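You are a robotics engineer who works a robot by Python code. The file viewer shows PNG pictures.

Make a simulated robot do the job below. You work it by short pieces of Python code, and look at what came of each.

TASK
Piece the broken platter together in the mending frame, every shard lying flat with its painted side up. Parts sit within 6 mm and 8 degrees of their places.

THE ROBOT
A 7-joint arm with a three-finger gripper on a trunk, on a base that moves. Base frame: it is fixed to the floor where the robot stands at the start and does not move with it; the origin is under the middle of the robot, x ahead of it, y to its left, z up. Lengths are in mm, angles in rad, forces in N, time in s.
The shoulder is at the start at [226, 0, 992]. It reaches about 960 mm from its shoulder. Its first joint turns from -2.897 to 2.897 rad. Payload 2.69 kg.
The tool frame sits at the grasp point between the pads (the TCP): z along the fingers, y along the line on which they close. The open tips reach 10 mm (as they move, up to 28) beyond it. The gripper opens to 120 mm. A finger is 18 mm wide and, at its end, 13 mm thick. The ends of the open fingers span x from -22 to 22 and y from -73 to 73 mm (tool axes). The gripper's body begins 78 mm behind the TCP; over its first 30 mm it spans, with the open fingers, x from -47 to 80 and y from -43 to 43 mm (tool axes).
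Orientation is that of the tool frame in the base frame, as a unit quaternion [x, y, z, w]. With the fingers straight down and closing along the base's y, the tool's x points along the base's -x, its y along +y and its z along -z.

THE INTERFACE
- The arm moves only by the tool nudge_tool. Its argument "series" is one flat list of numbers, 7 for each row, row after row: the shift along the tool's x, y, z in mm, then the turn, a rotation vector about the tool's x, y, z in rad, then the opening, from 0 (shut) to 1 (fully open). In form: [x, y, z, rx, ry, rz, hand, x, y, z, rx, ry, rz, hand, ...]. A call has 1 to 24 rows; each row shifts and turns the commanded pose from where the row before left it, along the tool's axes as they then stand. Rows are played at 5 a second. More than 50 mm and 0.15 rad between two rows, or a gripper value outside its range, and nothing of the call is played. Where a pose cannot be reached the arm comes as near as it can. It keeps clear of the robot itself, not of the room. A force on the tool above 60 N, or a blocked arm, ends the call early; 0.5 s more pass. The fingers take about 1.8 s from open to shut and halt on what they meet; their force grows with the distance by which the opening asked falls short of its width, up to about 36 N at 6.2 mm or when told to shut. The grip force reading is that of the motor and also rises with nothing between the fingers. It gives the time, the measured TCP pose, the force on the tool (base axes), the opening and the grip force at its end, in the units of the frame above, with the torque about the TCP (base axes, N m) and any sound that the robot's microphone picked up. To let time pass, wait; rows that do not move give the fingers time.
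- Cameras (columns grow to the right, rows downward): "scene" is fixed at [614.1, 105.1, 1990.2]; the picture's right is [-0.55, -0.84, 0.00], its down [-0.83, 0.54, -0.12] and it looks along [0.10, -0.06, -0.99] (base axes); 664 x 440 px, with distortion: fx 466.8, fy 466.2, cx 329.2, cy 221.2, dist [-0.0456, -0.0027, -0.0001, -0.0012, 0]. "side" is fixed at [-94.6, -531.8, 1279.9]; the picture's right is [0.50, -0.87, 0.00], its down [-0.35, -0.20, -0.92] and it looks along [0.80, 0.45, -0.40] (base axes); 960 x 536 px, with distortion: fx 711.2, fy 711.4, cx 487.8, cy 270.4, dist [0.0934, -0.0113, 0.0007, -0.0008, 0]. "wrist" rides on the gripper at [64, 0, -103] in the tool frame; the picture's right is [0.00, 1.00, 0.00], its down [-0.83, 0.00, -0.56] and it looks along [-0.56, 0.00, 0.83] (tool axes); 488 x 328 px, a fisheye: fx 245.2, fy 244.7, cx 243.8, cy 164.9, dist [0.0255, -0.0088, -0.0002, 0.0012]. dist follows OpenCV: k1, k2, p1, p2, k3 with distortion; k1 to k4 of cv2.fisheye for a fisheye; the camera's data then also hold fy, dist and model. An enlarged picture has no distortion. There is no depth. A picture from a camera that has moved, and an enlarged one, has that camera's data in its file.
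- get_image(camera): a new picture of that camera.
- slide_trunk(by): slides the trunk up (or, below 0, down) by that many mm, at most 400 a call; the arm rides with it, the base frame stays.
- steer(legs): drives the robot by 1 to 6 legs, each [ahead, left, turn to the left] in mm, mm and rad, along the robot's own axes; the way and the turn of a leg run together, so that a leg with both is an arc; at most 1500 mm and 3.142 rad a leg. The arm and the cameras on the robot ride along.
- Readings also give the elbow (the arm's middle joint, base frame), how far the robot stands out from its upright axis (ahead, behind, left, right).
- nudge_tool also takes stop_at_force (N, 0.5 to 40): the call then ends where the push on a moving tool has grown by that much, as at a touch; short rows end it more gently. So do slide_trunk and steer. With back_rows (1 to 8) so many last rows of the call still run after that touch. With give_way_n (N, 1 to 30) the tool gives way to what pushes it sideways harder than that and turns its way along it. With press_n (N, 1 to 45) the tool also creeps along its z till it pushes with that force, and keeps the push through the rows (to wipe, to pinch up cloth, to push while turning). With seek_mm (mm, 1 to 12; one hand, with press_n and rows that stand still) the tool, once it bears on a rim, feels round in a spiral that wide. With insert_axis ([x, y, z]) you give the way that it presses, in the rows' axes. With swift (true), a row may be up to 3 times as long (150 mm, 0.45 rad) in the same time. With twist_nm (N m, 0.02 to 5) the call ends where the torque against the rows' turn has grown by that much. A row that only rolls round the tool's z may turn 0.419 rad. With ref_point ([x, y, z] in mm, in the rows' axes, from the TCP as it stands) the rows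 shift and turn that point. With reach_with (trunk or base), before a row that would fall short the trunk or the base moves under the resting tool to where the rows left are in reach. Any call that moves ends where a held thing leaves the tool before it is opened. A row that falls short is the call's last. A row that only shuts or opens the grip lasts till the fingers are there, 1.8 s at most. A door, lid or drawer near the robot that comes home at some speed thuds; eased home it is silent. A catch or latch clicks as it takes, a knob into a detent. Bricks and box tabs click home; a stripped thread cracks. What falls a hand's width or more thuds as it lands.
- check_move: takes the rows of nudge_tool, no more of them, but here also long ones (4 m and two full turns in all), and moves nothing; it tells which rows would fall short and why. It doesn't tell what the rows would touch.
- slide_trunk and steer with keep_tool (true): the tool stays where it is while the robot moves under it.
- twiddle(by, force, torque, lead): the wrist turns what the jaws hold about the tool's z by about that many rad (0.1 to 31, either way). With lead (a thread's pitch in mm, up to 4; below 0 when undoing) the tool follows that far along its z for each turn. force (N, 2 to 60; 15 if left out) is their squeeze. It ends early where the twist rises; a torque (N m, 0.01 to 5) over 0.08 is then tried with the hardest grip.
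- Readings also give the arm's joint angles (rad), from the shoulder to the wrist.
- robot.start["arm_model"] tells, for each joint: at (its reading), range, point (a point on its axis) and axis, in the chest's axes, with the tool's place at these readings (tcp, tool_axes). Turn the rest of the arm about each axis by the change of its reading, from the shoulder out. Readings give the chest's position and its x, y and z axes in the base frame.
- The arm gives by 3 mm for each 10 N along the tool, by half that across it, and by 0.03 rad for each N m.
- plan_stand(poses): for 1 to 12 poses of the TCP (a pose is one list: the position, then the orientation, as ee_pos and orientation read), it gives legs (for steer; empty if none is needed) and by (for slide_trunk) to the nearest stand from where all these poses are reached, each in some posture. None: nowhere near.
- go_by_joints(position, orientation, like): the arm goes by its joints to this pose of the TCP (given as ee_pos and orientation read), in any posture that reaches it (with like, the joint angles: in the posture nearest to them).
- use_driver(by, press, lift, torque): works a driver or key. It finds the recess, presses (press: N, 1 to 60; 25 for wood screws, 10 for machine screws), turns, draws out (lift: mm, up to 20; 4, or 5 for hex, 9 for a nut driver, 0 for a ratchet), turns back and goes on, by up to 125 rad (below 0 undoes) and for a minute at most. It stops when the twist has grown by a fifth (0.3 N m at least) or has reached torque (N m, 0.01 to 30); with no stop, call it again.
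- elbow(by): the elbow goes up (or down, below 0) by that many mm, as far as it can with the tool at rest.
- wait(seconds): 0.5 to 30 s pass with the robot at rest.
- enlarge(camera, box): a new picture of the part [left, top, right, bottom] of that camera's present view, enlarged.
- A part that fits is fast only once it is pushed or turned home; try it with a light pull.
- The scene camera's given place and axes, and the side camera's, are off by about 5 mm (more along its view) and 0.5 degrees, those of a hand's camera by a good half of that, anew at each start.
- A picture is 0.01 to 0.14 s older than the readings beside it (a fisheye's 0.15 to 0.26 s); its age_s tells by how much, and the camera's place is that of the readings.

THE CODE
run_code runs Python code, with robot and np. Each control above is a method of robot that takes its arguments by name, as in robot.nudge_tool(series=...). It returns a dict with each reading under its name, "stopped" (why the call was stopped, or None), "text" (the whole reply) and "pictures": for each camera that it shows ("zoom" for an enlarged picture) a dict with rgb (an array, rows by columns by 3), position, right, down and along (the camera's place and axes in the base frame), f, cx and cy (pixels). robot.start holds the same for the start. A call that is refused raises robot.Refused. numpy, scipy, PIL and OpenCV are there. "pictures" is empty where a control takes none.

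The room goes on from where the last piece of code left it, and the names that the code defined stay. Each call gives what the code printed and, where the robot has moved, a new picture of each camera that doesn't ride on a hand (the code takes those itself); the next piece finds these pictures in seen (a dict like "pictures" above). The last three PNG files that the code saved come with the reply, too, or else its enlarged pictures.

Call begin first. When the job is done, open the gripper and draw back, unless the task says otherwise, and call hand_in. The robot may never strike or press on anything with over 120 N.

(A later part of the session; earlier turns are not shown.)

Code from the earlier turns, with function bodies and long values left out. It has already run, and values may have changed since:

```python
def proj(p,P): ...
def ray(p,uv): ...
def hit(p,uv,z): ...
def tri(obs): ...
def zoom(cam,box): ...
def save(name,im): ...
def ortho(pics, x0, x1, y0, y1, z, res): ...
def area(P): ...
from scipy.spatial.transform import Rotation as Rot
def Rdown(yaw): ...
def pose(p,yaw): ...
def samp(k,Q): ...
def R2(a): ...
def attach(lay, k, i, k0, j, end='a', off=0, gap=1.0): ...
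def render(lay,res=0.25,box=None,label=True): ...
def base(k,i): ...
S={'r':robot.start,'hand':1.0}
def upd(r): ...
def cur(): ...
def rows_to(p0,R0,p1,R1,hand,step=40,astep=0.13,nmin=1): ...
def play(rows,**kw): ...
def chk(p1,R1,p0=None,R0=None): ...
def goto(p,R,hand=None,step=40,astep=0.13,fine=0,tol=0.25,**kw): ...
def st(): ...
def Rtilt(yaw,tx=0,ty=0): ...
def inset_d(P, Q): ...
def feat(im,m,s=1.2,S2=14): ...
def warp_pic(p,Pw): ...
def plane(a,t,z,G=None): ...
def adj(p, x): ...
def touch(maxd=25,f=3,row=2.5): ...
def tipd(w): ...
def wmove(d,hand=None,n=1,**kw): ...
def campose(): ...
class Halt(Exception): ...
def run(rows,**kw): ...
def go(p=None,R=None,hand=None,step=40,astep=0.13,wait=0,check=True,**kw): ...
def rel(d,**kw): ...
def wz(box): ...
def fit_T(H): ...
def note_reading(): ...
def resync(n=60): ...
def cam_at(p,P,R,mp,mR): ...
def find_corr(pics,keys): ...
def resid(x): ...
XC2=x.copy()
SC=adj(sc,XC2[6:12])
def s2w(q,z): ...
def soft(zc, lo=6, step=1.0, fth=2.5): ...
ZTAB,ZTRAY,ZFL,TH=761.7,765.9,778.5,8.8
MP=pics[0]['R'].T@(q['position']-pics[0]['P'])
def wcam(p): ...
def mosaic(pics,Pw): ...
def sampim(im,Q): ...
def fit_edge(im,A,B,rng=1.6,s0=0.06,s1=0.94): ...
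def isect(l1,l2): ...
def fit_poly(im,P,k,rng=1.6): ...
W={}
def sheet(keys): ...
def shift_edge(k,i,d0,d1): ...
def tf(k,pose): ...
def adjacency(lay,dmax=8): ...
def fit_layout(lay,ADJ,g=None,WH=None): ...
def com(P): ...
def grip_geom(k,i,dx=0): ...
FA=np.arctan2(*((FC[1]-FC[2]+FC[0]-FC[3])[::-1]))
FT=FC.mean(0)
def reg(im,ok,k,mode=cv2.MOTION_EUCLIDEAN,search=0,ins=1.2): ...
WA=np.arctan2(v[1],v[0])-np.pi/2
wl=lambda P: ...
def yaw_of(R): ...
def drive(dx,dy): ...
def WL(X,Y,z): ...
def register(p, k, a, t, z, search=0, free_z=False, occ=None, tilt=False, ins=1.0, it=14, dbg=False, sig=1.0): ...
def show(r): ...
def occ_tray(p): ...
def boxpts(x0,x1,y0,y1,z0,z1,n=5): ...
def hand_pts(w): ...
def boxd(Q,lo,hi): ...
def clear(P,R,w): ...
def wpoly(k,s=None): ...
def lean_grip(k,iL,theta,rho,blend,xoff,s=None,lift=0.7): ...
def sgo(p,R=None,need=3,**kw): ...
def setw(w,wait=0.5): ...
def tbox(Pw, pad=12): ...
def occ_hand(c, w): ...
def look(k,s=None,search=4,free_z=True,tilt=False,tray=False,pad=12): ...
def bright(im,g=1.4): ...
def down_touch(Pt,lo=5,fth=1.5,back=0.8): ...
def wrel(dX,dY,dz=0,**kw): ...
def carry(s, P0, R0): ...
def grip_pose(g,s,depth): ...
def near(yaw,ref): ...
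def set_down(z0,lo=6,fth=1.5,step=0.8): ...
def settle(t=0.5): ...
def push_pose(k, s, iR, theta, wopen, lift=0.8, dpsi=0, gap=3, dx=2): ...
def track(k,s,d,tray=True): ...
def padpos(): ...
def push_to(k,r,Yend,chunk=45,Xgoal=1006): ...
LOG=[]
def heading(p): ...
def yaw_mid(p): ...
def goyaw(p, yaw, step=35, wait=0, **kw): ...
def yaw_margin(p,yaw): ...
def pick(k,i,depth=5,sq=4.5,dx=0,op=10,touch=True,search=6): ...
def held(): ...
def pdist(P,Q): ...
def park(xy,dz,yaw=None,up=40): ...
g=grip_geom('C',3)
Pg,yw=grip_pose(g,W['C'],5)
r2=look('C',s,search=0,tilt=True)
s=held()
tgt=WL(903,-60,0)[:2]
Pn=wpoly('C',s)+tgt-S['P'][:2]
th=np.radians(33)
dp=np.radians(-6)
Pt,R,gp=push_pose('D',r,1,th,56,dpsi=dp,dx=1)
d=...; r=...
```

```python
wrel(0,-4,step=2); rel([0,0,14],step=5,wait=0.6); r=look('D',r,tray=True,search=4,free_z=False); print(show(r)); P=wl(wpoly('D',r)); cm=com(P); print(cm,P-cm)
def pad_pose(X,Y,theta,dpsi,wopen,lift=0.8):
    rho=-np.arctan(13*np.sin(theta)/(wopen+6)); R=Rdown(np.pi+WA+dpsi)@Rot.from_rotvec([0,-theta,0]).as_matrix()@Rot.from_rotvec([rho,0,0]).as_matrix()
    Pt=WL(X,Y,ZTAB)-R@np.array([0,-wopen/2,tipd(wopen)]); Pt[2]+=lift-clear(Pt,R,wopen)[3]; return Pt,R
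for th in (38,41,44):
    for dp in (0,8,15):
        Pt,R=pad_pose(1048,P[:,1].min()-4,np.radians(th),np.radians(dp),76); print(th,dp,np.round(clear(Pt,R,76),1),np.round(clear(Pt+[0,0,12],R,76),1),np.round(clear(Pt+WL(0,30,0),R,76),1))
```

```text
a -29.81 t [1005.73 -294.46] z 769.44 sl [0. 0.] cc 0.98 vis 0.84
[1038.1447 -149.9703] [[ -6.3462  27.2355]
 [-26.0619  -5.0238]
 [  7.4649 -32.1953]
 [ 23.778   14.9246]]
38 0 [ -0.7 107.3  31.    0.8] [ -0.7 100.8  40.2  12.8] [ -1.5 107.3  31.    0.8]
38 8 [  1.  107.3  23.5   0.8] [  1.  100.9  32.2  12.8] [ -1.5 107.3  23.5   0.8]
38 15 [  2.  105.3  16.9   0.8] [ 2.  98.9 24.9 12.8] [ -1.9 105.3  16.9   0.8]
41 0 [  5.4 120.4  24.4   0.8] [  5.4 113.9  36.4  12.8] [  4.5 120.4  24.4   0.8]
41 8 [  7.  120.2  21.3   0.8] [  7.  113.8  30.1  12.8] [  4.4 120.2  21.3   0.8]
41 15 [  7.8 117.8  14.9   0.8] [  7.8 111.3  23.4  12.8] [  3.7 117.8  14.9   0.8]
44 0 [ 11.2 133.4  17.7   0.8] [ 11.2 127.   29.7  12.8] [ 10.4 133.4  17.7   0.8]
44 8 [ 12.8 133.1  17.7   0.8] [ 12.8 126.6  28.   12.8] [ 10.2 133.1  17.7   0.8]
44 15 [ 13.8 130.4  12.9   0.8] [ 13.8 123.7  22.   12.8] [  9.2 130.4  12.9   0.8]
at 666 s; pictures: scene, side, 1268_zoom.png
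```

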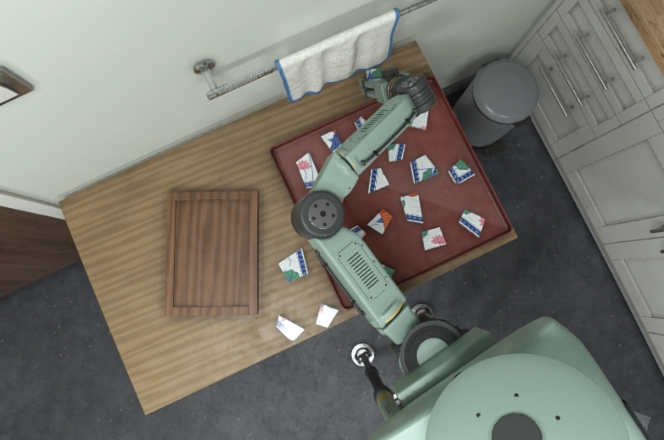

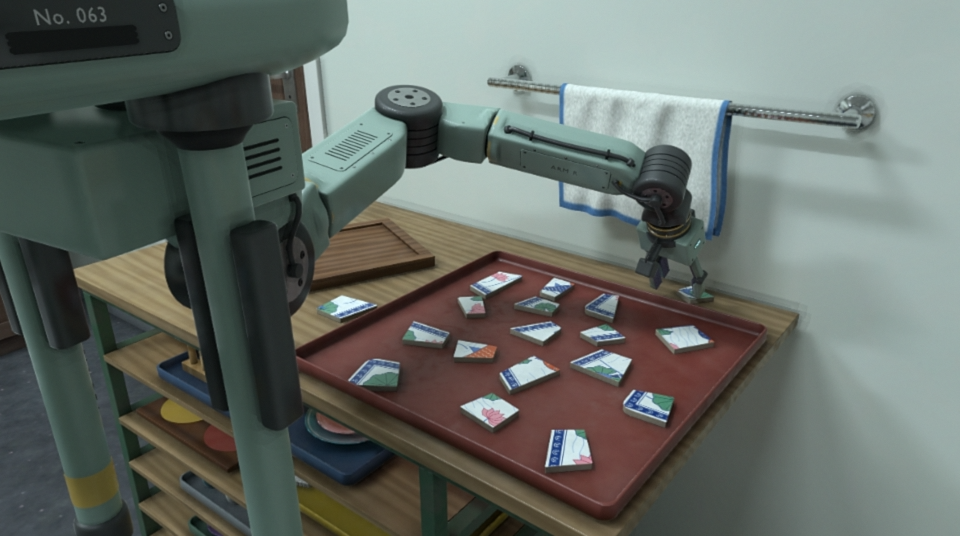

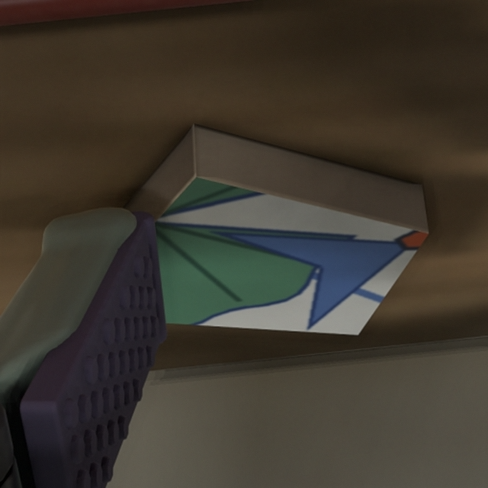

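```python
th=np.radians(44); dp=np.radians(12)
Pt,R=pad_pose(1049,P[:,1].min()-5,th,dp,76)
setw(76); sgo(Pt+WL(-30,0,16),R,step=10,astep=0.06,wait=0.5); sgo(Pt+[0,0,14],R,step=8,wait=0.6); st()
r2=look('D',r,tray=True,search=4,free_z=False); print(show(r2))
print(down_touch(Pt-[0,0,0.8],back=1.2))
for d in ((-1,7),(-1,6),(-1.5,8),(-2,10)):
    wrel(*d,step=2.5,wait=0.5); r=track('D',r,WL(*d,0)*0.6)
    if np.abs(S['r']['force']).max()>3: raise Halt('force')
save('a.png',bright(wz([150,80,340,220])['rgb'],1.8)); save('b.png',zoom('side',[600,160,790,330])['rgb'])
```

```text
t 671.1 P [ 988.5 -302.3  807.5] yaw -176.0 z [ 0.6816  0.1515 -0.7159] F [0.2, 0.1, 0.0] w 76.0 0.1 q [-0.024, 1.778, 1.841, 1.466, -1.03, -1.421, -1.658] elb [729.7, 1.1, 1049.6]
a -29.97 t [1003.79 -295.26] z 769.44 sl [0. 0.] cc 0.96 vis 1.00
(np.float64(-2.2379310344824717), array([-0.6, -0.1,  2.5]))
D a -29.81 t [1006.08 -294.15] z 769.44 sl [0. 0.] cc 0.96 vis 1.00 com [1038.4 -149.6] pad [1048.  -180.2] minX 1012.4 F [-0.5, 0.2, 1.0]
D a -28.71 t [1005.27 -290.31] z 769.44 sl [0. 0.] cc 0.95 vis 1.00 com [1037.1 -145.9] pad [1047.  -174.2] minX 1011.2 F [-1.0, 0.1, 1.1]
D a -26.59 t [1006.07 -284.35] z 769.44 sl [0. 0.] cc 0.96 vis 0.99 com [1037.1 -139.9] pad [1045.5 -166.2] minX 1011.4 F [0.5, -0.4, 0.2]
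D a -24.74 t [1009.17 -276.39] z 769.44 sl [0. 0.] cc 0.98 vis 0.98 com [1039.1 -131.5] pad [1043.5 -156.2] minX 1013.5 F [0.0, 0.0, 1.4]
at 688 s; pictures: scene, side, a.png, b.png
```

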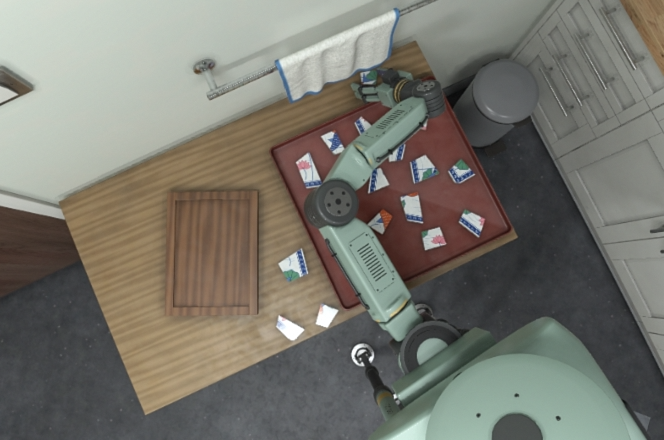

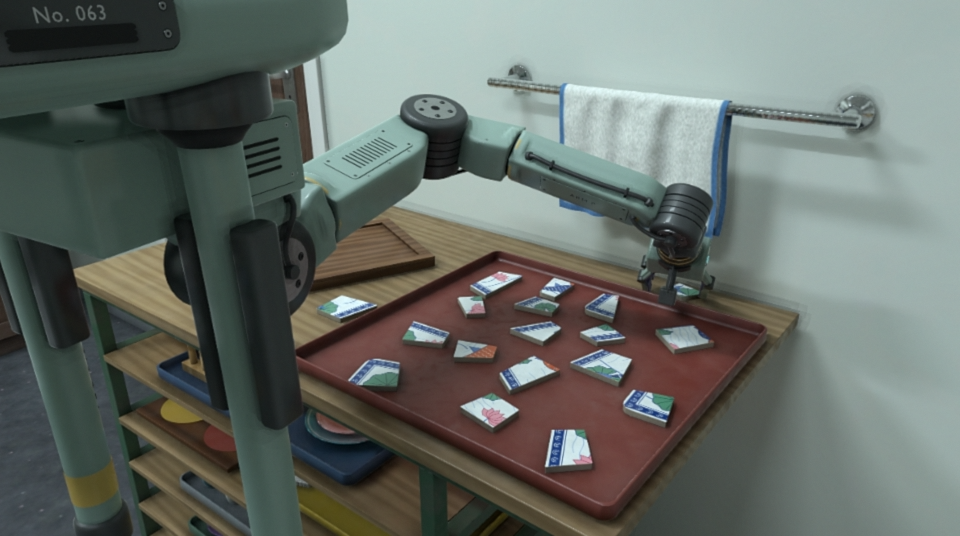

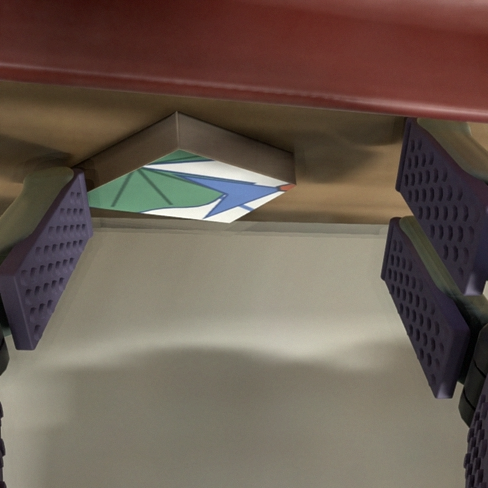

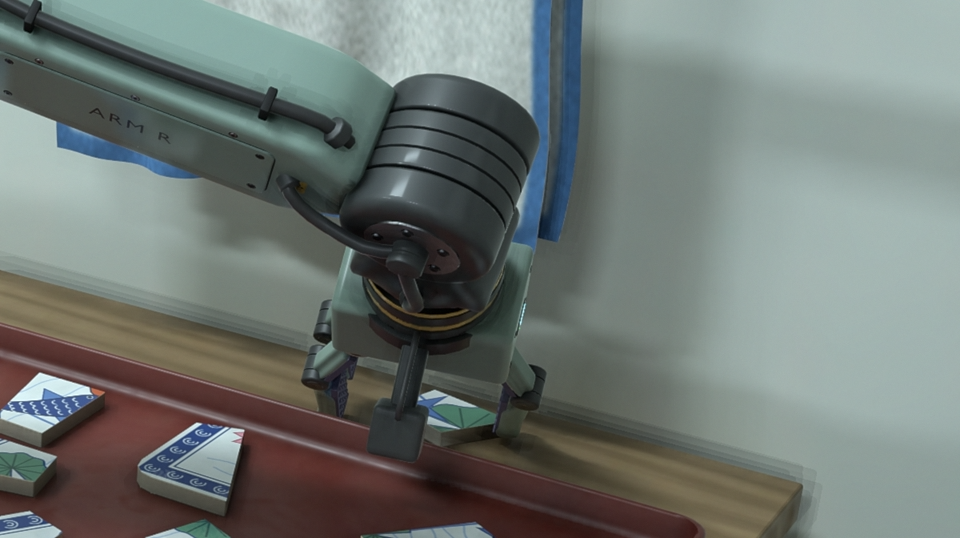

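```python
def track(k,s,d,tray=True):
    s=dict(s); s['t']=s['t']+d[:2]; r=look(k,s,search=10,free_z=True,tray=tray,pad=25)
    print(k,show(r),'com',np.round(wl(com(wpoly(k,r))),1),'pad',np.round(padpos(),1),'F',S['r']['force'],'clr',np.round(clear(S['P'],S['R'],S['r']['gripper_width']))); return r
r=track('D',r,np.zeros(3))
wrel(0,-2,step=2); wrel(4,0,step=2)
for d in ((0,8),(0,8),(0,8)):
    wrel(*d,step=2.5,wait=0.5); r=track('D',r,WL(*d,0)*0.6)
    if np.abs(S['r']['force']).max()>3: raise Halt('force')
save('a.png',bright(wz([150,80,340,220])['rgb'],1.8))
```

```text
D a -24.74 t [1009.34 -276.39] z 769.35 sl [0. 0.] cc 0.98 vis 0.98 com [1039.2 -131.5] pad [1043.5 -156.2] F [0.0, 0.0, 1.4] clr [ 14. 137.  11.  -1.]
D a -21.54 t [1011.33 -270.49] z 769.11 sl [0. 0.] cc 0.98 vis 0.98 com [1040.4 -125.3] pad [1047.5 -150.2] F [0.0, -0.6, 1.3] clr [ 10. 133.  14.  -1.]
D a -18.58 t [1012.79 -263.73] z 769.17 sl [0. 0.] cc 0.98 vis 0.98 com [1040.9 -118.4] pad [1047.5 -142.2] F [-0.3, -0.7, 1.0] clr [ 10. 133.  14.  -1.]
D a -15.19 t [1014.15 -257.15] z 769.05 sl [0. 0.] cc 0.98 vis 0.97 com [1041.4 -111.6] pad [1047.5 -134.2] F [0.0, 0.0, -0.3] clr [ 10. 133.  14.  -1.]
at 695 s; pictures: scene, side, a.png
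```

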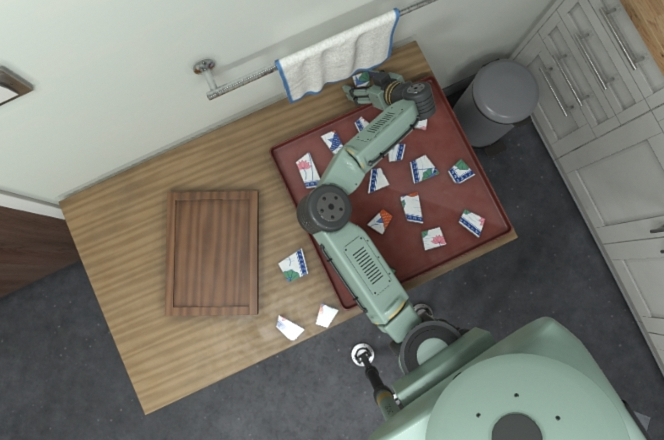

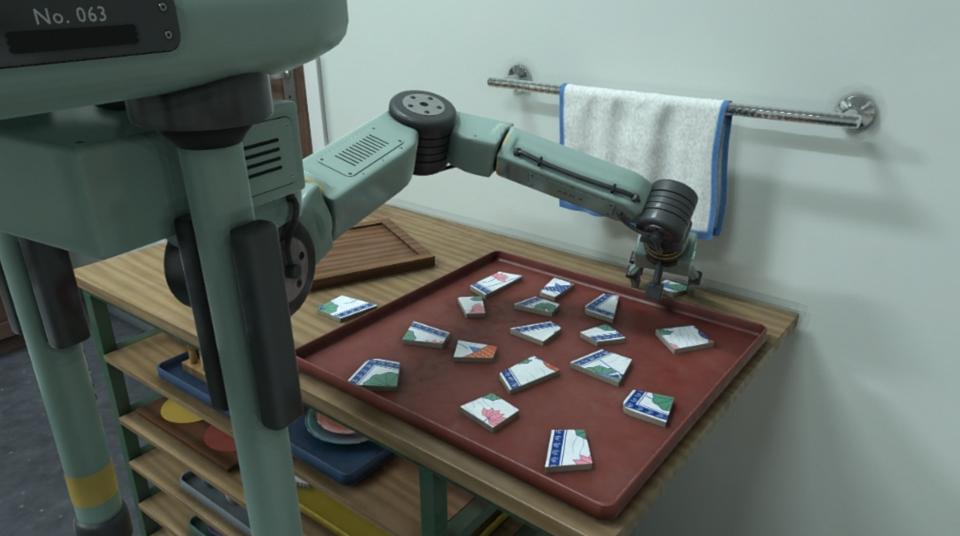

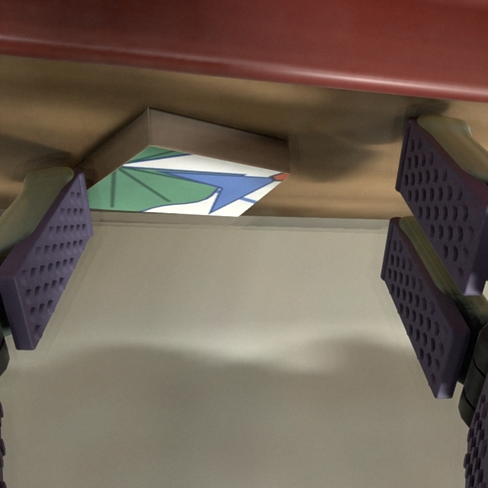

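```python
for i in range(14):
    cm=wl(com(wpoly('D',r))); e=padpos()[0]-cm[0]; goal=6.5 if r['a']<np.radians(14) else 5
    d=(float(np.clip(goal-e,-4,2)),14)
    wrel(*d,step=3,wait=0.5); r=track('D',r,WL(*d,0)*0.9)
    if np.abs(S['r']['force']).max()>3.5: raise Halt('force')
    if cm[0]<1018: break
save('a.png',bright(wz([150,80,340,220])['rgb'],1.8))
```

```text
D a -10.83 t [1017.42 -243.54] z 769.24 sl [0. 0.] cc 0.99 vis 0.97 com [1042.7  -97.6] pad [1047.9 -120.2] F [0.0, 0.2, 0.7] clr [ 10. 133.  14.  -1.]
D a -5.61 t [1020.09 -231.67] z 769.72 sl [0. 0.] cc 0.99 vis 0.96 com [1043.7  -85.3] pad [1049.2 -106.2] F [-0.3, 0.8, -0.2] clr [  8. 132.  15.  -1.]
D a -1.95 t [1022.95 -218.72] z 769.48 sl [0. 0.] cc 0.99 vis 0.96 com [1044.8  -72.1] pad [1050.2  -92.2] F [0.2, -0.1, -0.4] clr [  7. 131.  16.  -1.]
D a 1.45 t [1025.77 -205.42] z 769.12 sl [0. 0.] cc 0.99 vis 0.96 com [1045.7  -58.4] pad [1051.3  -78.2] F [-1.0, 0.3, 0.0] clr [  6. 130.  16.  -1.]
D a 4.39 t [1028.79 -192.  ] z 769.65 sl [0. 0.] cc 0.99 vis 0.97 com [1046.8  -44.6] pad [1052.2  -64.2] F [0.2, -0.9, -0.1] clr [  6. 129.  16.  -1.]
D a 7.18 t [1031.68 -178.32] z 769.24 sl [0. 0.] cc 0.99 vis 0.97 com [1047.7  -30.6] pad [1053.3  -50.2] F [0.3, 0.5, 0.1] clr [  4. 128.  16.  -1.]
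D a 9.48 t [1033.29 -164.87] z 768.84 sl [0. 0.] cc 0.99 vis 0.98 com [1047.4  -17. ] pad [1054.2  -36.2] F [-0.7, -0.3, 0.7] clr [  3. 128.  16.  -1.]
D a 11.25 t [1034.47 -150.96] z 769.48 sl [0. 0.] cc 0.98 vis 0.98 com [1046.6   -3.1] pad [1053.9  -22.2] F [-0.4, 0.5, -0.4] clr [  4. 128.  16.  -1.]
D a 12.72 t [1035.99 -137.18] z 768.85 sl [0. 0.] cc 0.99 vis 0.98 com [1046.2   10.8] pad [1053.1   -8.2] F [0.4, -0.5, -0.3] clr [  5. 129.  16.  -1.]
D a 13.48 t [1037.55 -123.27] z 769.03 sl [0. 0.] cc 0.99 vis 0.98 com [1045.8   24.8] pad [1052.7    5.8] F [-0.1, -0.4, -0.1] clr [  5. 129.  16.  -1.]
D a 15.63 t [1038.35 -109.37] z 768.56 sl [0. 0.] cc 0.99 vis 0.99 com [1044.6   38.7] pad [1052.3   19.8] F [-0.6, -0.3, 0.7] clr [  5. 129.  16.  -1.]
D a 15.29 t [1038.13  -95.14] z 769.08 sl [0. 0.] cc 0.99 vis 0.99 com [1042.4   52.8] pad [1049.6   33.8] F [0.1, 0.7, 0.2] clr [  8. 132.  15.  -1.]
D a 14.52 t [1039.4   -80.86] z 768.83 sl [0. 0.] cc 0.99 vis 0.99 com [1041.6   67.1] pad [1047.4   47.8] F [-0.1, -0.1, 0.6] clr [ 10. 133.  13.  -1.]
D a 15.27 t [1040.23  -67.04] z 769.12 sl [0. 0.] cc 0.99 vis 0.99 com [1040.5   80.9] pad [1046.6   61.8] F [-0.2, -1.1, -0.2] clr [ 11. 134.  13.  -1.]
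at 722 s; pictures: scene, side, a.png
```

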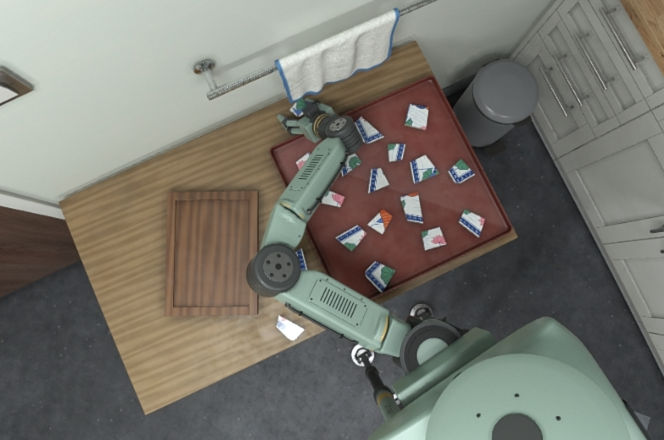

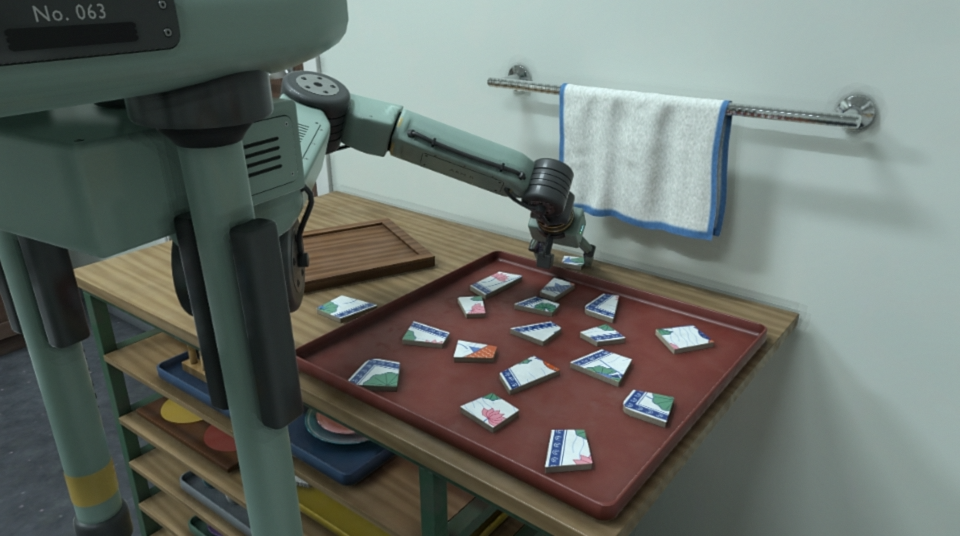

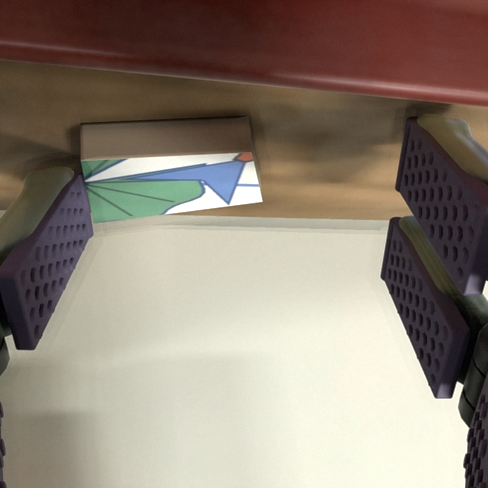

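```python
while wl(com(wpoly('D',r)))[1]<165:
    cm=wl(com(wpoly('D',r))); e=padpos()[0]-cm[0]; d=(float(np.clip(5.5-e-1.5,-4,2)),18)
    wrel(*d,step=3,wait=0.5); r=track('D',r,WL(*d,0)*0.9)
    if np.abs(S['r']['force']).max()>3.5: raise Halt('force')
wrel(0,-4,step=2); rel([0,0,14],step=5)
P=wl(wpoly('D',r)); u=P[2]-P[1]; dp=np.arctan2(u[1],u[0])+np.radians(7); print(np.degrees(dp))
Pt,R,gp=push_pose('D',r,1,np.radians(20),60,dpsi=dp,dx=4); print(gp,clear(Pt,R,60),clear(Pt+[0,0,14],R,60))
sgo(Pt+[0,0,14],R,hand=0.5,astep=0.07,wait=0.8); r=look('D',r,search=6); print(show(r))
Pt,R,gp=push_pose('D',r,1,np.radians(20),60,dpsi=dp,dx=4); sgo(Pt+[0,0,12],R); print(down_touch(Pt-[0,0,0.8],back=1.2))
for i in range(9):
    cmw=com(wpoly('D',r)); x=np.array([np.cos(np.pi+WA+dp),np.sin(np.pi+WA+dp)]); y=np.array([x[1],-x[0]])
    e=(cmw-R2(WA)@padpos())@x; d=np.r_[y*20+x*np.clip(e-3,-3,3),0]
    sgo(S['P']+d,step=4,wait=0.5); r=track('D',r,d*0.9)
    if np.abs(S['r']['force']).max()>3.5: raise Halt('force')
    if wl(com(wpoly('D',r)))[1]>325: break
save('a.png',bright(wz([110,60,380,260])['rgb']))
```

```text
D a 14.24 t [1041.49  -48.9 ] z 768.71 sl [0. 0.] cc 0.99 vis 0.99 com [1039.1   99. ] pad [1044.5   79.8] F [-0.1, 0.3, 0.1] clr [ 13. 136.  12.  -1.]
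D a 12.46 t [1043.2   -31.13] z 768.00 sl [0. 0.] cc 0.99 vis 0.98 com [1038.3  116.8] pad [1043.1   97.8] F [0.0, -0.4, 0.3] clr [ 15. 137.  11.  -1.]
D a 10.90 t [1046.2   -13.13] z 768.69 sl [0. 0.] cc 0.99 vis 0.97 com [1038.7  135. ] pad [1042.3  115.8] F [-0.7, -0.1, 0.0] clr [ 16. 138.  10.  -1.]
D a 9.55 t [1048.86    4.91] z 768.94 sl [0. 0.] cc 0.99 vis 0.98 com [1038.8  153.2] pad [1042.7  133.8] F [0.4, 0.3, 0.5] clr [ 23. 137.  11.  -1.]
D a 8.55 t [1052.42   22.42] z 768.91 sl [0. 0.] cc 0.99 vis 0.97 com [1039.9  171. ] pad [1042.8  151.8] F [-0.7, 0.6, 0.2] clr [ 31. 137.  13.  -1.]
6.337389457238573
[14.5563 11.6789 10.4001 12.9022] [14.4193 30.3257 39.5708  0.8   ] [14.4193 22.5334 44.6092 14.8   ]
a 8.83 t [1052.09   22.79] z 769.62 sl [0. 0.] cc 0.98 vis 1.00
(np.float64(-1.1620689655168235), array([ 0.7, -0.4,  3.3]))
D a 15.60 t [1050.71   37.85] z 770.51 sl [0. 0.] cc 0.98 vis 0.99 com [1036.   186.2] pad [1043.   166.7] F [-0.8, 0.7, 0.0] clr [35. 34. 39.  0.]
D a 15.58 t [1050.86   58.05] z 770.94 sl [0. 0.] cc 0.98 vis 0.99 com [1033.3  206.2] pad [1039.   186.4] F [0.9, 0.1, 0.2] clr [55. 37. 46.  0.]
D a 15.65 t [1051.29   78.22] z 771.65 sl [0. 0.] cc 0.98 vis 0.99 com [1030.8  226.3] pad [1036.3  206.2] F [0.4, 0.1, 0.4] clr [74. 39. 48.  0.]
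D a 15.58 t [1052.68   98.08] z 770.84 sl [0. 0.] cc 0.99 vis 0.99 com [1029.4  246.1] pad [1033.9  226.1] F [0.8, -0.1, 0.0] clr [92. 41. 47.  0.]
D a 15.58 t [1053.88  117.81] z 770.82 sl [0. 0.] cc 0.99 vis 0.99 com [1027.8  265.8] pad [1032.4  246. ] F [-0.3, 0.1, -0.7] clr [110.  42.  49.   0.]
D a 15.60 t [1054.68  137.94] z 771.19 sl [0. 0.] cc 0.99 vis 0.99 com [1025.7  285.9] pad [1030.8  266. ] F [0.2, -0.3, -1.2] clr [128.  44.  58.   0.]
D a 15.58 t [1056.19  158.07] z 771.20 sl [0. 0.] cc 0.99 vis 0.99 com [1024.4  306. ] pad [1028.8  285.9] F [-0.7, 0.3, 0.6] clr [147.  47.  71.   0.]
D a 15.64 t [1057.61  177.99] z 771.89 sl [0. 0.] cc 0.99 vis 0.99 com [1023.   325.9] pad [1027.4  305.8] F [-0.5, -0.1, 0.2] clr [166.  53.  87.   0.]
at 763 s; pictures: scene, side, a.png
```

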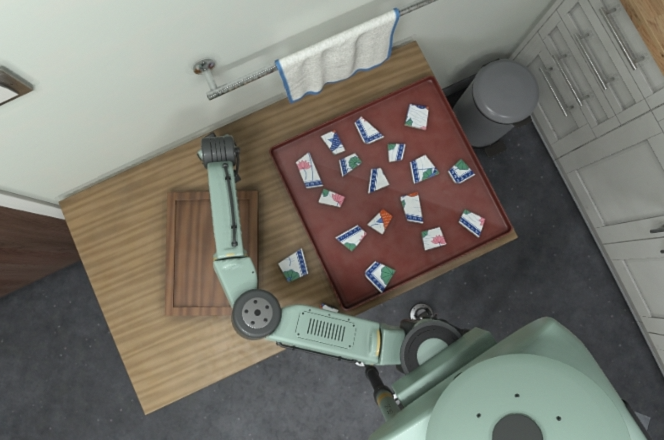

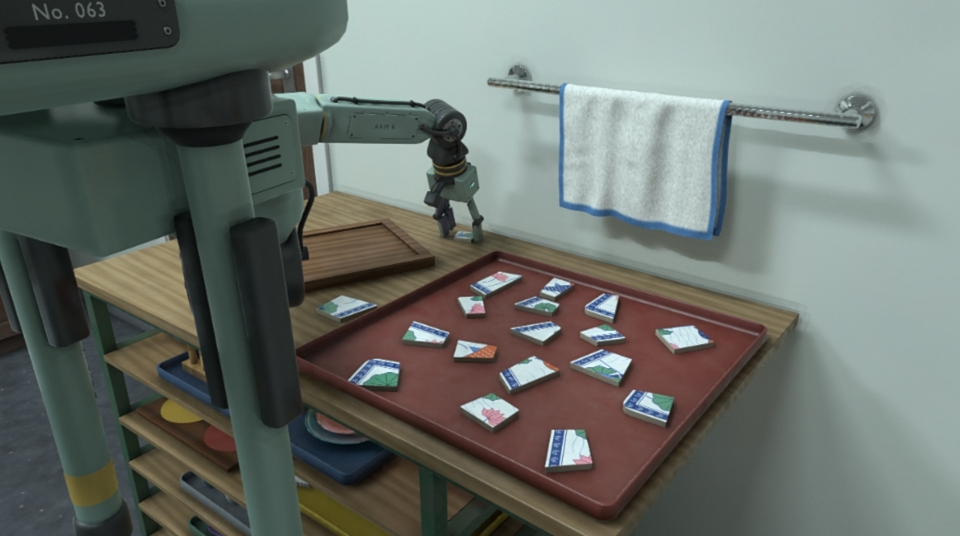

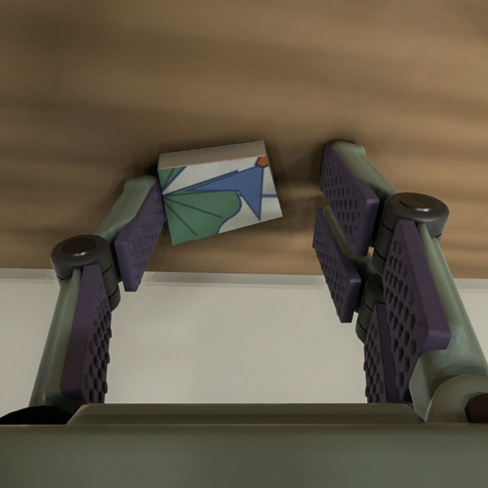

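```python
for i in range(6):
    pad=S['P']+S['R']@np.array([0,-30,tipd(60)]); da=np.radians(7); dp+=da; D=Rot.from_rotvec([0,0,da]).as_matrix()
    x=np.array([np.cos(np.pi+WA+dp),np.sin(np.pi+WA+dp)]); y=np.array([x[1],-x[0]]); e=(com(wpoly('D',r))-pad[:2])@x
    d=np.r_[y*13+x*np.clip(e-4,-3,3),0]; sgo(pad+d+D@(S['P']-pad),D@S['R'],step=3,astep=0.03,wait=0.5); r['a']+=da; r=track('D',r,d*0.9,tray=False)
    if np.abs(S['r']['force']).max()>3.5: raise Halt('force')
W['D']=r; rel(np.r_[-3*y,0]); rel([0,0,22],step=8)
for i in range(4):
    g=grip_geom('D',i); Pg,yw=grip_pose(g,W['D'],6); print(i,Pg,np.degrees(yw),yaw_margin(Pg,yw),clear(Pg+[0,0,16],Rdown(yw),60))
```

```text
D a 22.62 t [1056.24  190.59] z 771.52 sl [0. 0.] cc 0.99 vis 0.99 com [1019.8  338.4] pad [1027.3  319.2] F [-1.7, 0.0, -0.3] clr [168.  53.  98.   0.]
D a 29.56 t [1053.93  202.85] z 771.84 sl [0. 0.] cc 0.98 vis 0.98 com [1015.8  350.3] pad [1025.7  332.4] F [0.4, -0.1, 0.3] clr [170.  55. 108.   0.]
D a 36.52 t [1049.89  214.83] z 771.53 sl [0. 0.] cc 0.98 vis 0.98 com [1010.   361.7] pad [1022.4  345.3] F [0.3, -0.1, 0.3] clr [173.  55. 113.   0.]
D a 43.42 t [1044.77  226.42] z 771.39 sl [0. 0.] cc 0.97 vis 0.99 com [1003.3  372.6] pad [1017.5  357.8] F [-0.5, 0.5, 0.4] clr [175.  57. 113.   0.]
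D a 50.56 t [1038.35  237.37] z 771.68 sl [0. 0.] cc 0.97 vis 0.99 com [995.3 382.7] pad [1011.2  369.5] F [0.1, 0.1, 0.1] clr [177.  58. 112.   0.]
D a 57.46 t [1030.14  247.04] z 771.08 sl [0. 0.] cc 0.98 vis 0.98 com [985.7 391.2] pad [1003.3  380.6] F [4.9, 0.3, 0.2] clr [180.  60. 112.   0.]
Traceback (most recent call last):
  File "code58", line 6, in <module>
    if np.abs(S['r']['force']).max()>3.5: raise Halt('force')
                                          ^^^^^^^^^^^^^^^^^^^
Halt: force
at 774 s; pictures: scene, side, 1489_zoom.png, 1493_zoom.png, 1497_zoom.png
```

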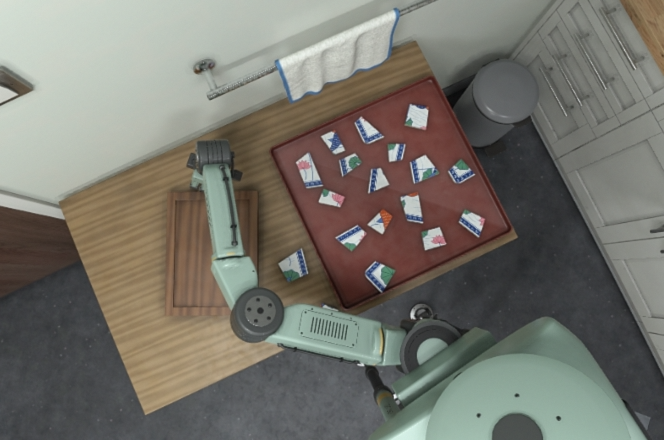

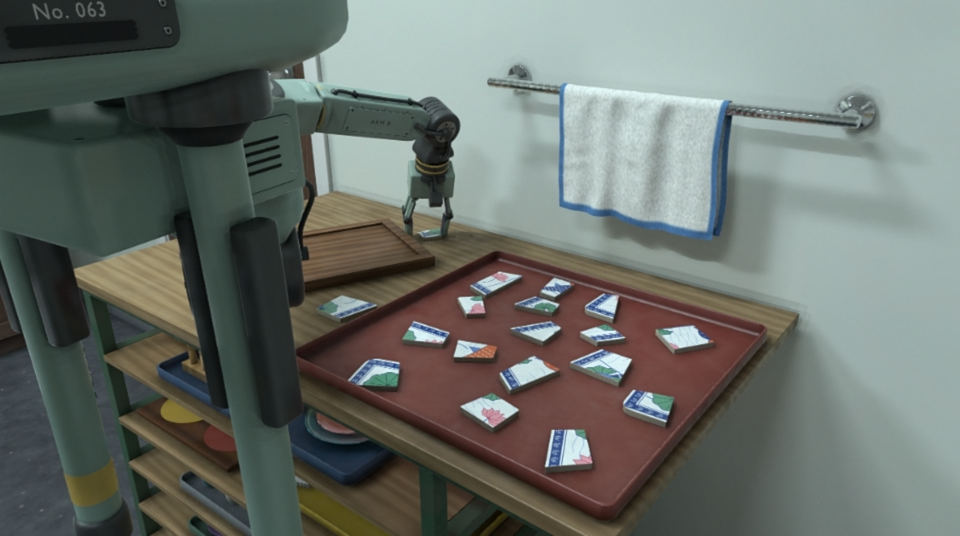

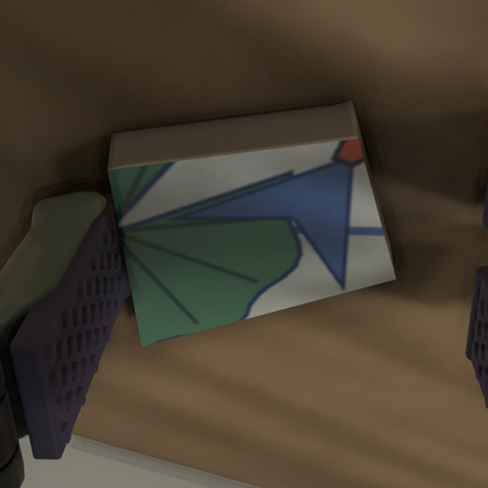

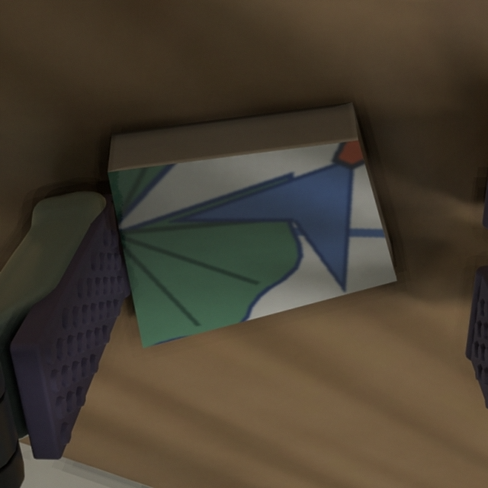

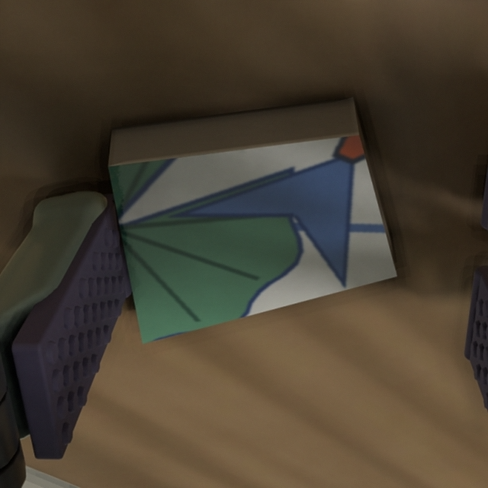

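```python
W['D']=r; rel(np.r_[-4*y,0],wait=0.5); print(S['r']['force']); rel([0,0,28],step=8,wait=0.5); print(S['r']['force'])
FO=(np.array([[-140.6,-98.3],[140.6,-98.3],[140.6,98.3],[-140.6,98.3]])+np.array([[-21,-21],[21,-21],[21,21],[-21,21]]))@R2(FA).T+FT
def fingers(Pg,yw,w):
    R=Rdown(yw); return [(np.array([[x0,y1,0],[x1,y1,0],[x1,y0,0],[x0,y0,0]])@R.T+Pg)[:,:2] for x0,x1,y0,y1 in ((-9,9,-w/2-13,-w/2),(-22,22,w/2,w/2+13))]
print(area(fingers(np.zeros(3),0,10)[0]))
for i in range(4):
    g=grip_geom('D',i); Pg,yw=grip_pose(g,W['D'],6); print(i,Pg,round(np.degrees(yw)),round(yaw_margin(Pg,yw)),np.round(clear(Pg+[0,0,16],Rdown(yw),60)),[round(pdist(f,FO)) for f in fingers(Pg,yw,g['w']+10)],chk(Pg+[0,0,16],Rdown(yw))['text'][:60])
```

```text
[-0.5, -0.7, -0.7]
[0.1, 0.9, 1.1]
234.0
0 [1028.879   249.5811  792.9822] -42 31 [228.  78. 138.  21.] [49, 26] every row is in reach
1 [1026.7425  247.3759  792.7093] 40 37 [235.  76. 142.  21.] [12, 73] would fall short: row 7, 8 (row 7: joint 3, 7 at its end (1 
2 [1027.5778  247.5765  792.9815] 150 146 [236.  76. 140.  21.] [46, 31] every row is in reach
3 [1030.8494  246.5518  792.6751] 237 111 [209.  75. 158.  21.] [85, 16] every row is in reach
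at 777 s; pictures: scene, side
```

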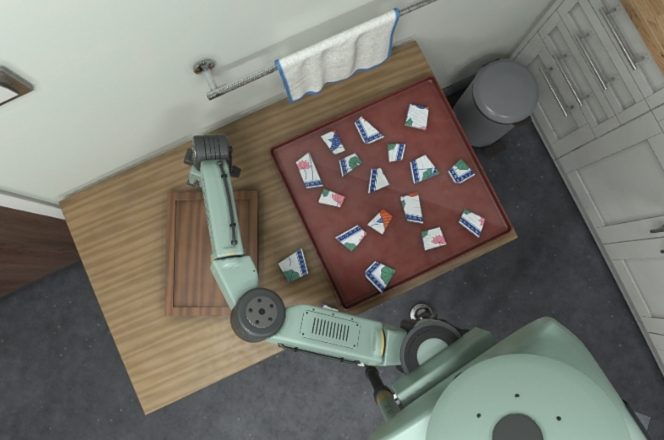

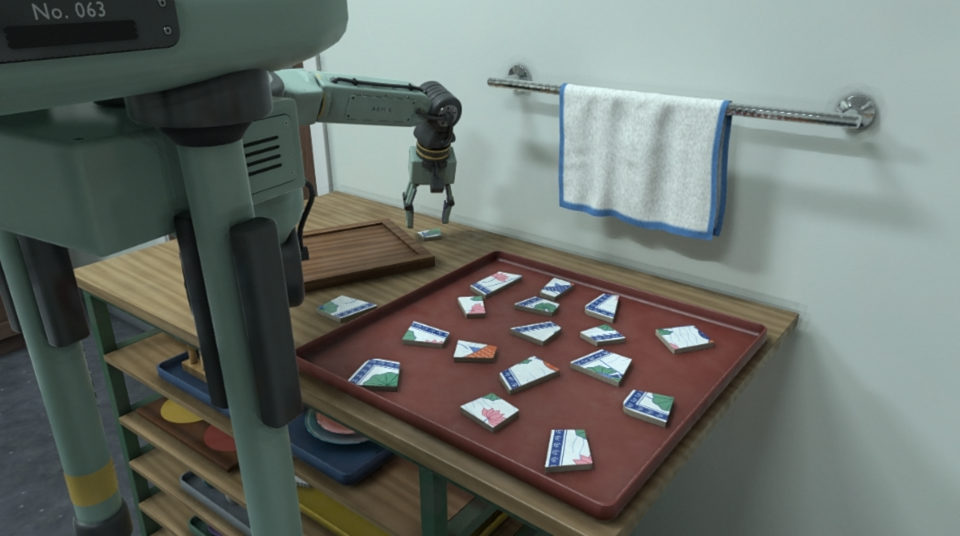

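```python
g=grip_geom('D',2); Pg,yw=grip_pose(g,W['D'],6); sgo(Pg+[0,0,30],Rdown(yw),step=10)
pick('D',2,depth=6)
rel([0,0,38],step=8); go([930,200,S['P'][2]],step=20)
park([785,155],0,yaw=np.radians(90))
goyaw([760,-30,880],np.pi,wait=0.5); print(LOG); print(resync(15)[2])
```

```text
D touch -0.11379310344818805 w 39.0 38.6 grip 20.1 F [0.5, 0.2, 0.2] | a 57.52 t [1031.95  246.58] z 771.14 sl [0. 0.] cc 0.98 vis 1.00 | a 57.46 t [1031.62  246.65] z 772.02 sl [-0.007  0.01 ] cc 0.97 vis 0.97
  lifted: slip [-0.02  0.07] 0.23 [-0.007  0.01 ] grip 20.5
(np.float64(790.274106811026), array([0.6, 0.8, 3.3])) 791.7361757765425
D a -2.49 t [785.74 152.57] z 771.31 sl [0. 0.] cc 0.98 vis 1.00
[('B', 'touch-vision', np.float64(-1.35)), ('C', 'touch-vision', np.float64(-1.11)), ('D', 'touch-vision', np.float64(-1.31))]
[-0.0027  0.0013 -0.0018 -3.4088 -6.0538 -0.897 ]
at 815 s; pictures: scene, side, 1534_zoom.png, 1538_zoom.png, 1566_zoom.png
```

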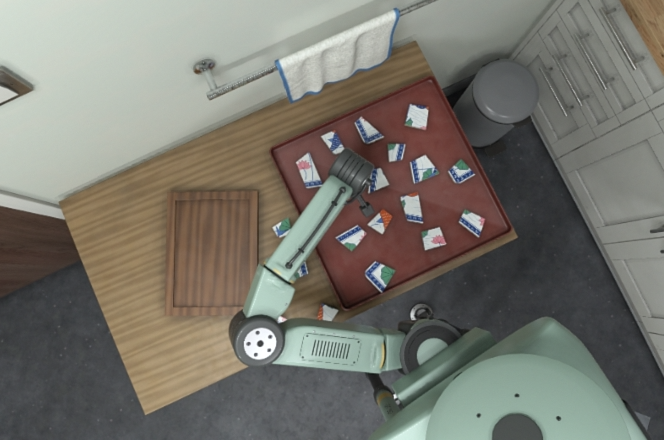

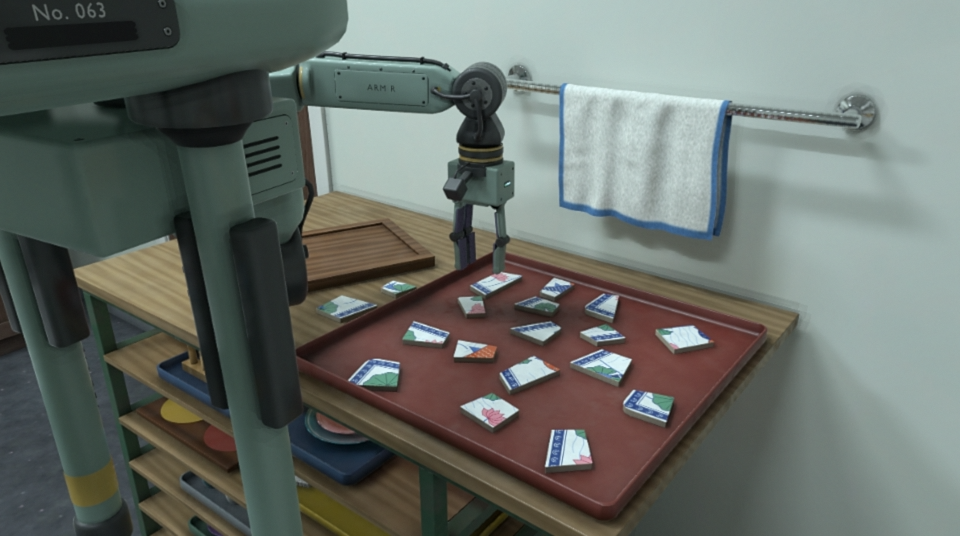

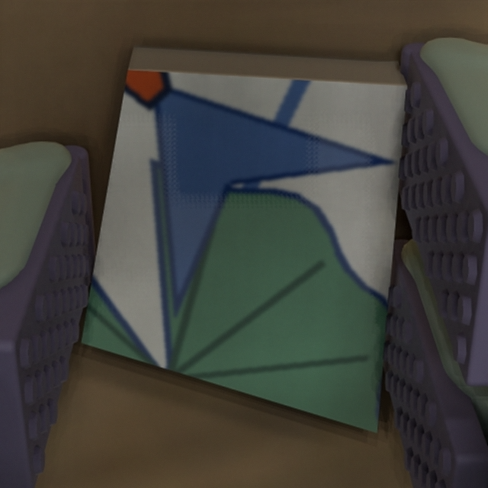

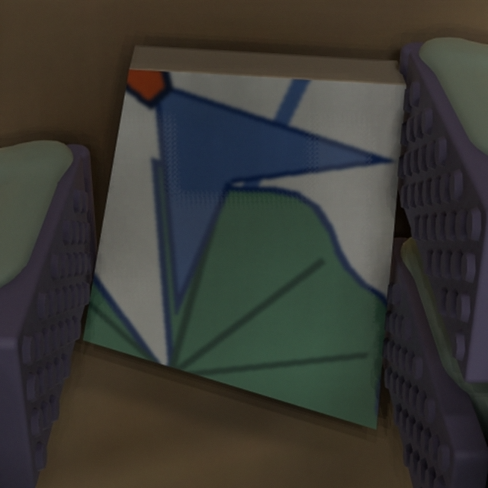

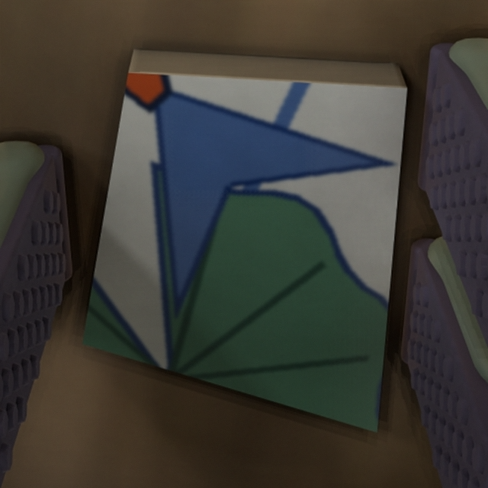

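```python
def scene_tiles(Pw,pad=6):
    uv=proj(dict(SC,f=466.8,cx=329.2,cy=221.2),Pw); c=uv-[329.2,221.2]; r2=((c/466.8)**2).sum(1); uv=c*(1-0.0456*r2-0.0027*r2**2)[:,None]+[329.2,221.2]
    lo,hi=uv.min(0)-pad,uv.max(0)+pad; nx,ny=max(1,int(np.ceil((hi[0]-lo[0]-8)/102))),max(1,int(np.ceil((hi[1]-lo[1]-8)/65))); out=[]
    for cy in ([(lo[1]+hi[1])/2] if ny==1 else np.linspace(lo[1]+36,hi[1]-36,ny)):
        for cx in ([(lo[0]+hi[0])/2] if nx==1 else np.linspace(lo[0]+55,hi[0]-55,nx)): out.append(adj(zoom('scene',[cx-55,cy-36.5,cx+55,cy+36.5]),XC2[6:12]))
    return out
def scene_look(k,s=None,search=12,z=None):
    s=W[k] if s is None else s; z=s['z'] if z is None else z; p=scene_tiles(np.r_[s['t'],z][None])[0]; S['pic']=p
    return register(p,k,s['a'],s['t'],z,search=search)
nad={}
def survey(k,yaw=np.pi):
    s=W[k]; R=Rtilt(yaw,0,0.38); go(np.r_[com(wpoly(k)),s['z']+190]-R@MP,R,hand=1.0,wait=0.8)
    r=look(k,search=12,tilt=False,pad=14); nad[k]=(S['pic'],r); W[k]=r; print(k,show(r))
for k in 'JIEFBCGHKORQNMLAD':
    try: survey(k,np.pi if k in 'AD' else np.radians(140))
    except Halt as e: print(k,'skip',str(e)[:150])
```

```text
J a -0.30 t [ 756.72 -137.46] z 774.02 sl [0. 0.] cc 0.99 vis 1.00
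I a -0.01 t [777.92  -6.67] z 773.93 sl [0. 0.] cc 1.00 vis 1.00
E a -0.06 t [874.46   6.13] z 775.00 sl [0. 0.] cc 0.99 vis 1.00
F a -0.17 t [832.53 -99.8 ] z 774.10 sl [0. 0.] cc 0.99 vis 1.00
t: 823.9
ee_pos: [908.7, -106.4, 838.8]
orientation: [0.337, 0.922, 0.064, -0.181]
force: [0.2, 0.2, -0.2]
ft_torque: [-0.01, 0.01, 0.0]
gripper_width: 119.6
grasp_force: 0.2
joint angles: [-0.283, 1.831, 1.77, 1.194, -1.958, -1.866, -0.178]
elbow: [718.2, 92.1, 1078.1]
joints allow a turn about the tool's z of: [3.142, -2.967]
the wrist leant on something, up to 59 N
trunk travel left (down, up): [-568.0, 45.0]
robot x, y, heading: [147.4, 26.0, 0.002]
stands out: [888.0, 306.0, 306.0, 306.0]
chest position: [272.5, 28.1, 991.4]
chest axes: [[1.0, -0.0008, 0.0002], [0.0008, 1.0, 0.0], [-0.0002, 0.0, 1.0]]
stops so far: 1
stopped in row 2: the arm was blocked (hand on something outside); the commanded pose is now the measured one
B skip stopped in row 2: the arm was blocked (hand on something outside); the commanded pose is now the measured one
t: 825.2
ee_pos: [906.0, -124.3, 840.1]
orientation: [0.336, 0.922, 0.063, -0.181]
force: [0.8, -0.1, 0.0]
ft_torque: [-0.01, 0.02, -0.04]
gripper_width: 119.6
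grasp_force: 0.2
joint angles: [-0.246, 1.822, 1.763, 1.175, -1.957, -1.871, -0.201]
elbow: [721.9, 80.6, 1072.2]
joints allow a turn about the tool's z of: [3.142, -2.967]
the wrist leant on something, up to 45 N
trunk travel left (down, up): [-568.0, 45.0]
robot x, y, heading: [147.5, 25.9, 0.001]
stands out: [885.0, 306.0, 306.0, 306.0]
chest position: [272.3, 28.1, 991.5]
chest axes: [[1.0, -0.001, 0.0007], [0.001, 1.0, -0.0001], [-0.0007, 0.0001, 1.0]]
stops so far: 2
stopped in row 3: the arm was blocked; the commanded pose is now the measured one
C skip stopped in row 3: the arm was blocked; the commanded pose is now the measured one
G a 0.05 t [ 838.97 -329.98] z 775.53 sl [0. 0.] cc 1.00 vis 1.00
H a 0.08 t [ 788.84 -222.77] z 776.08 sl [0. 0.] cc 0.99 vis 1.00
K a 0.00 t [ 712.33 -256.63] z 776.23 sl [0. 0.] cc 0.99 vis 1.00
O a 0.10 t [ 647.08 -336.72] z 777.04 sl [0. 0.] cc 0.99 vis 1.00
R a 0.07 t [ 520.33 -285.96] z 775.96 sl [0. 0.] cc 0.99 vis 1.00
Q a -0.13 t [ 542.99 -174.28] z 775.78 sl [0. 0.] cc 0.99 vis 1.00
N a 0.09 t [ 640.38 -174.05] z 774.04 sl [0. 0.] cc 0.99 vis 1.00
M a 0.06 t [656.05 -86.46] z 775.84 sl [0. 0.] cc 1.00 vis 1.00
L a 0.15 t [661.99   1.64] z 775.74 sl [0. 0.] cc 0.99 vis 1.00
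A a 0.26 t [680.44 173.88] z 771.64 sl [0. 0.] cc 0.97 vis 1.00
D a -2.53 t [780.84 144.75] z 772.61 sl [0. 0.] cc 0.99 vis 1.00
at 848 s; pictures: scene, side, 1628_zoom.png, 1632_zoom.png, 1636_zoom.png
```

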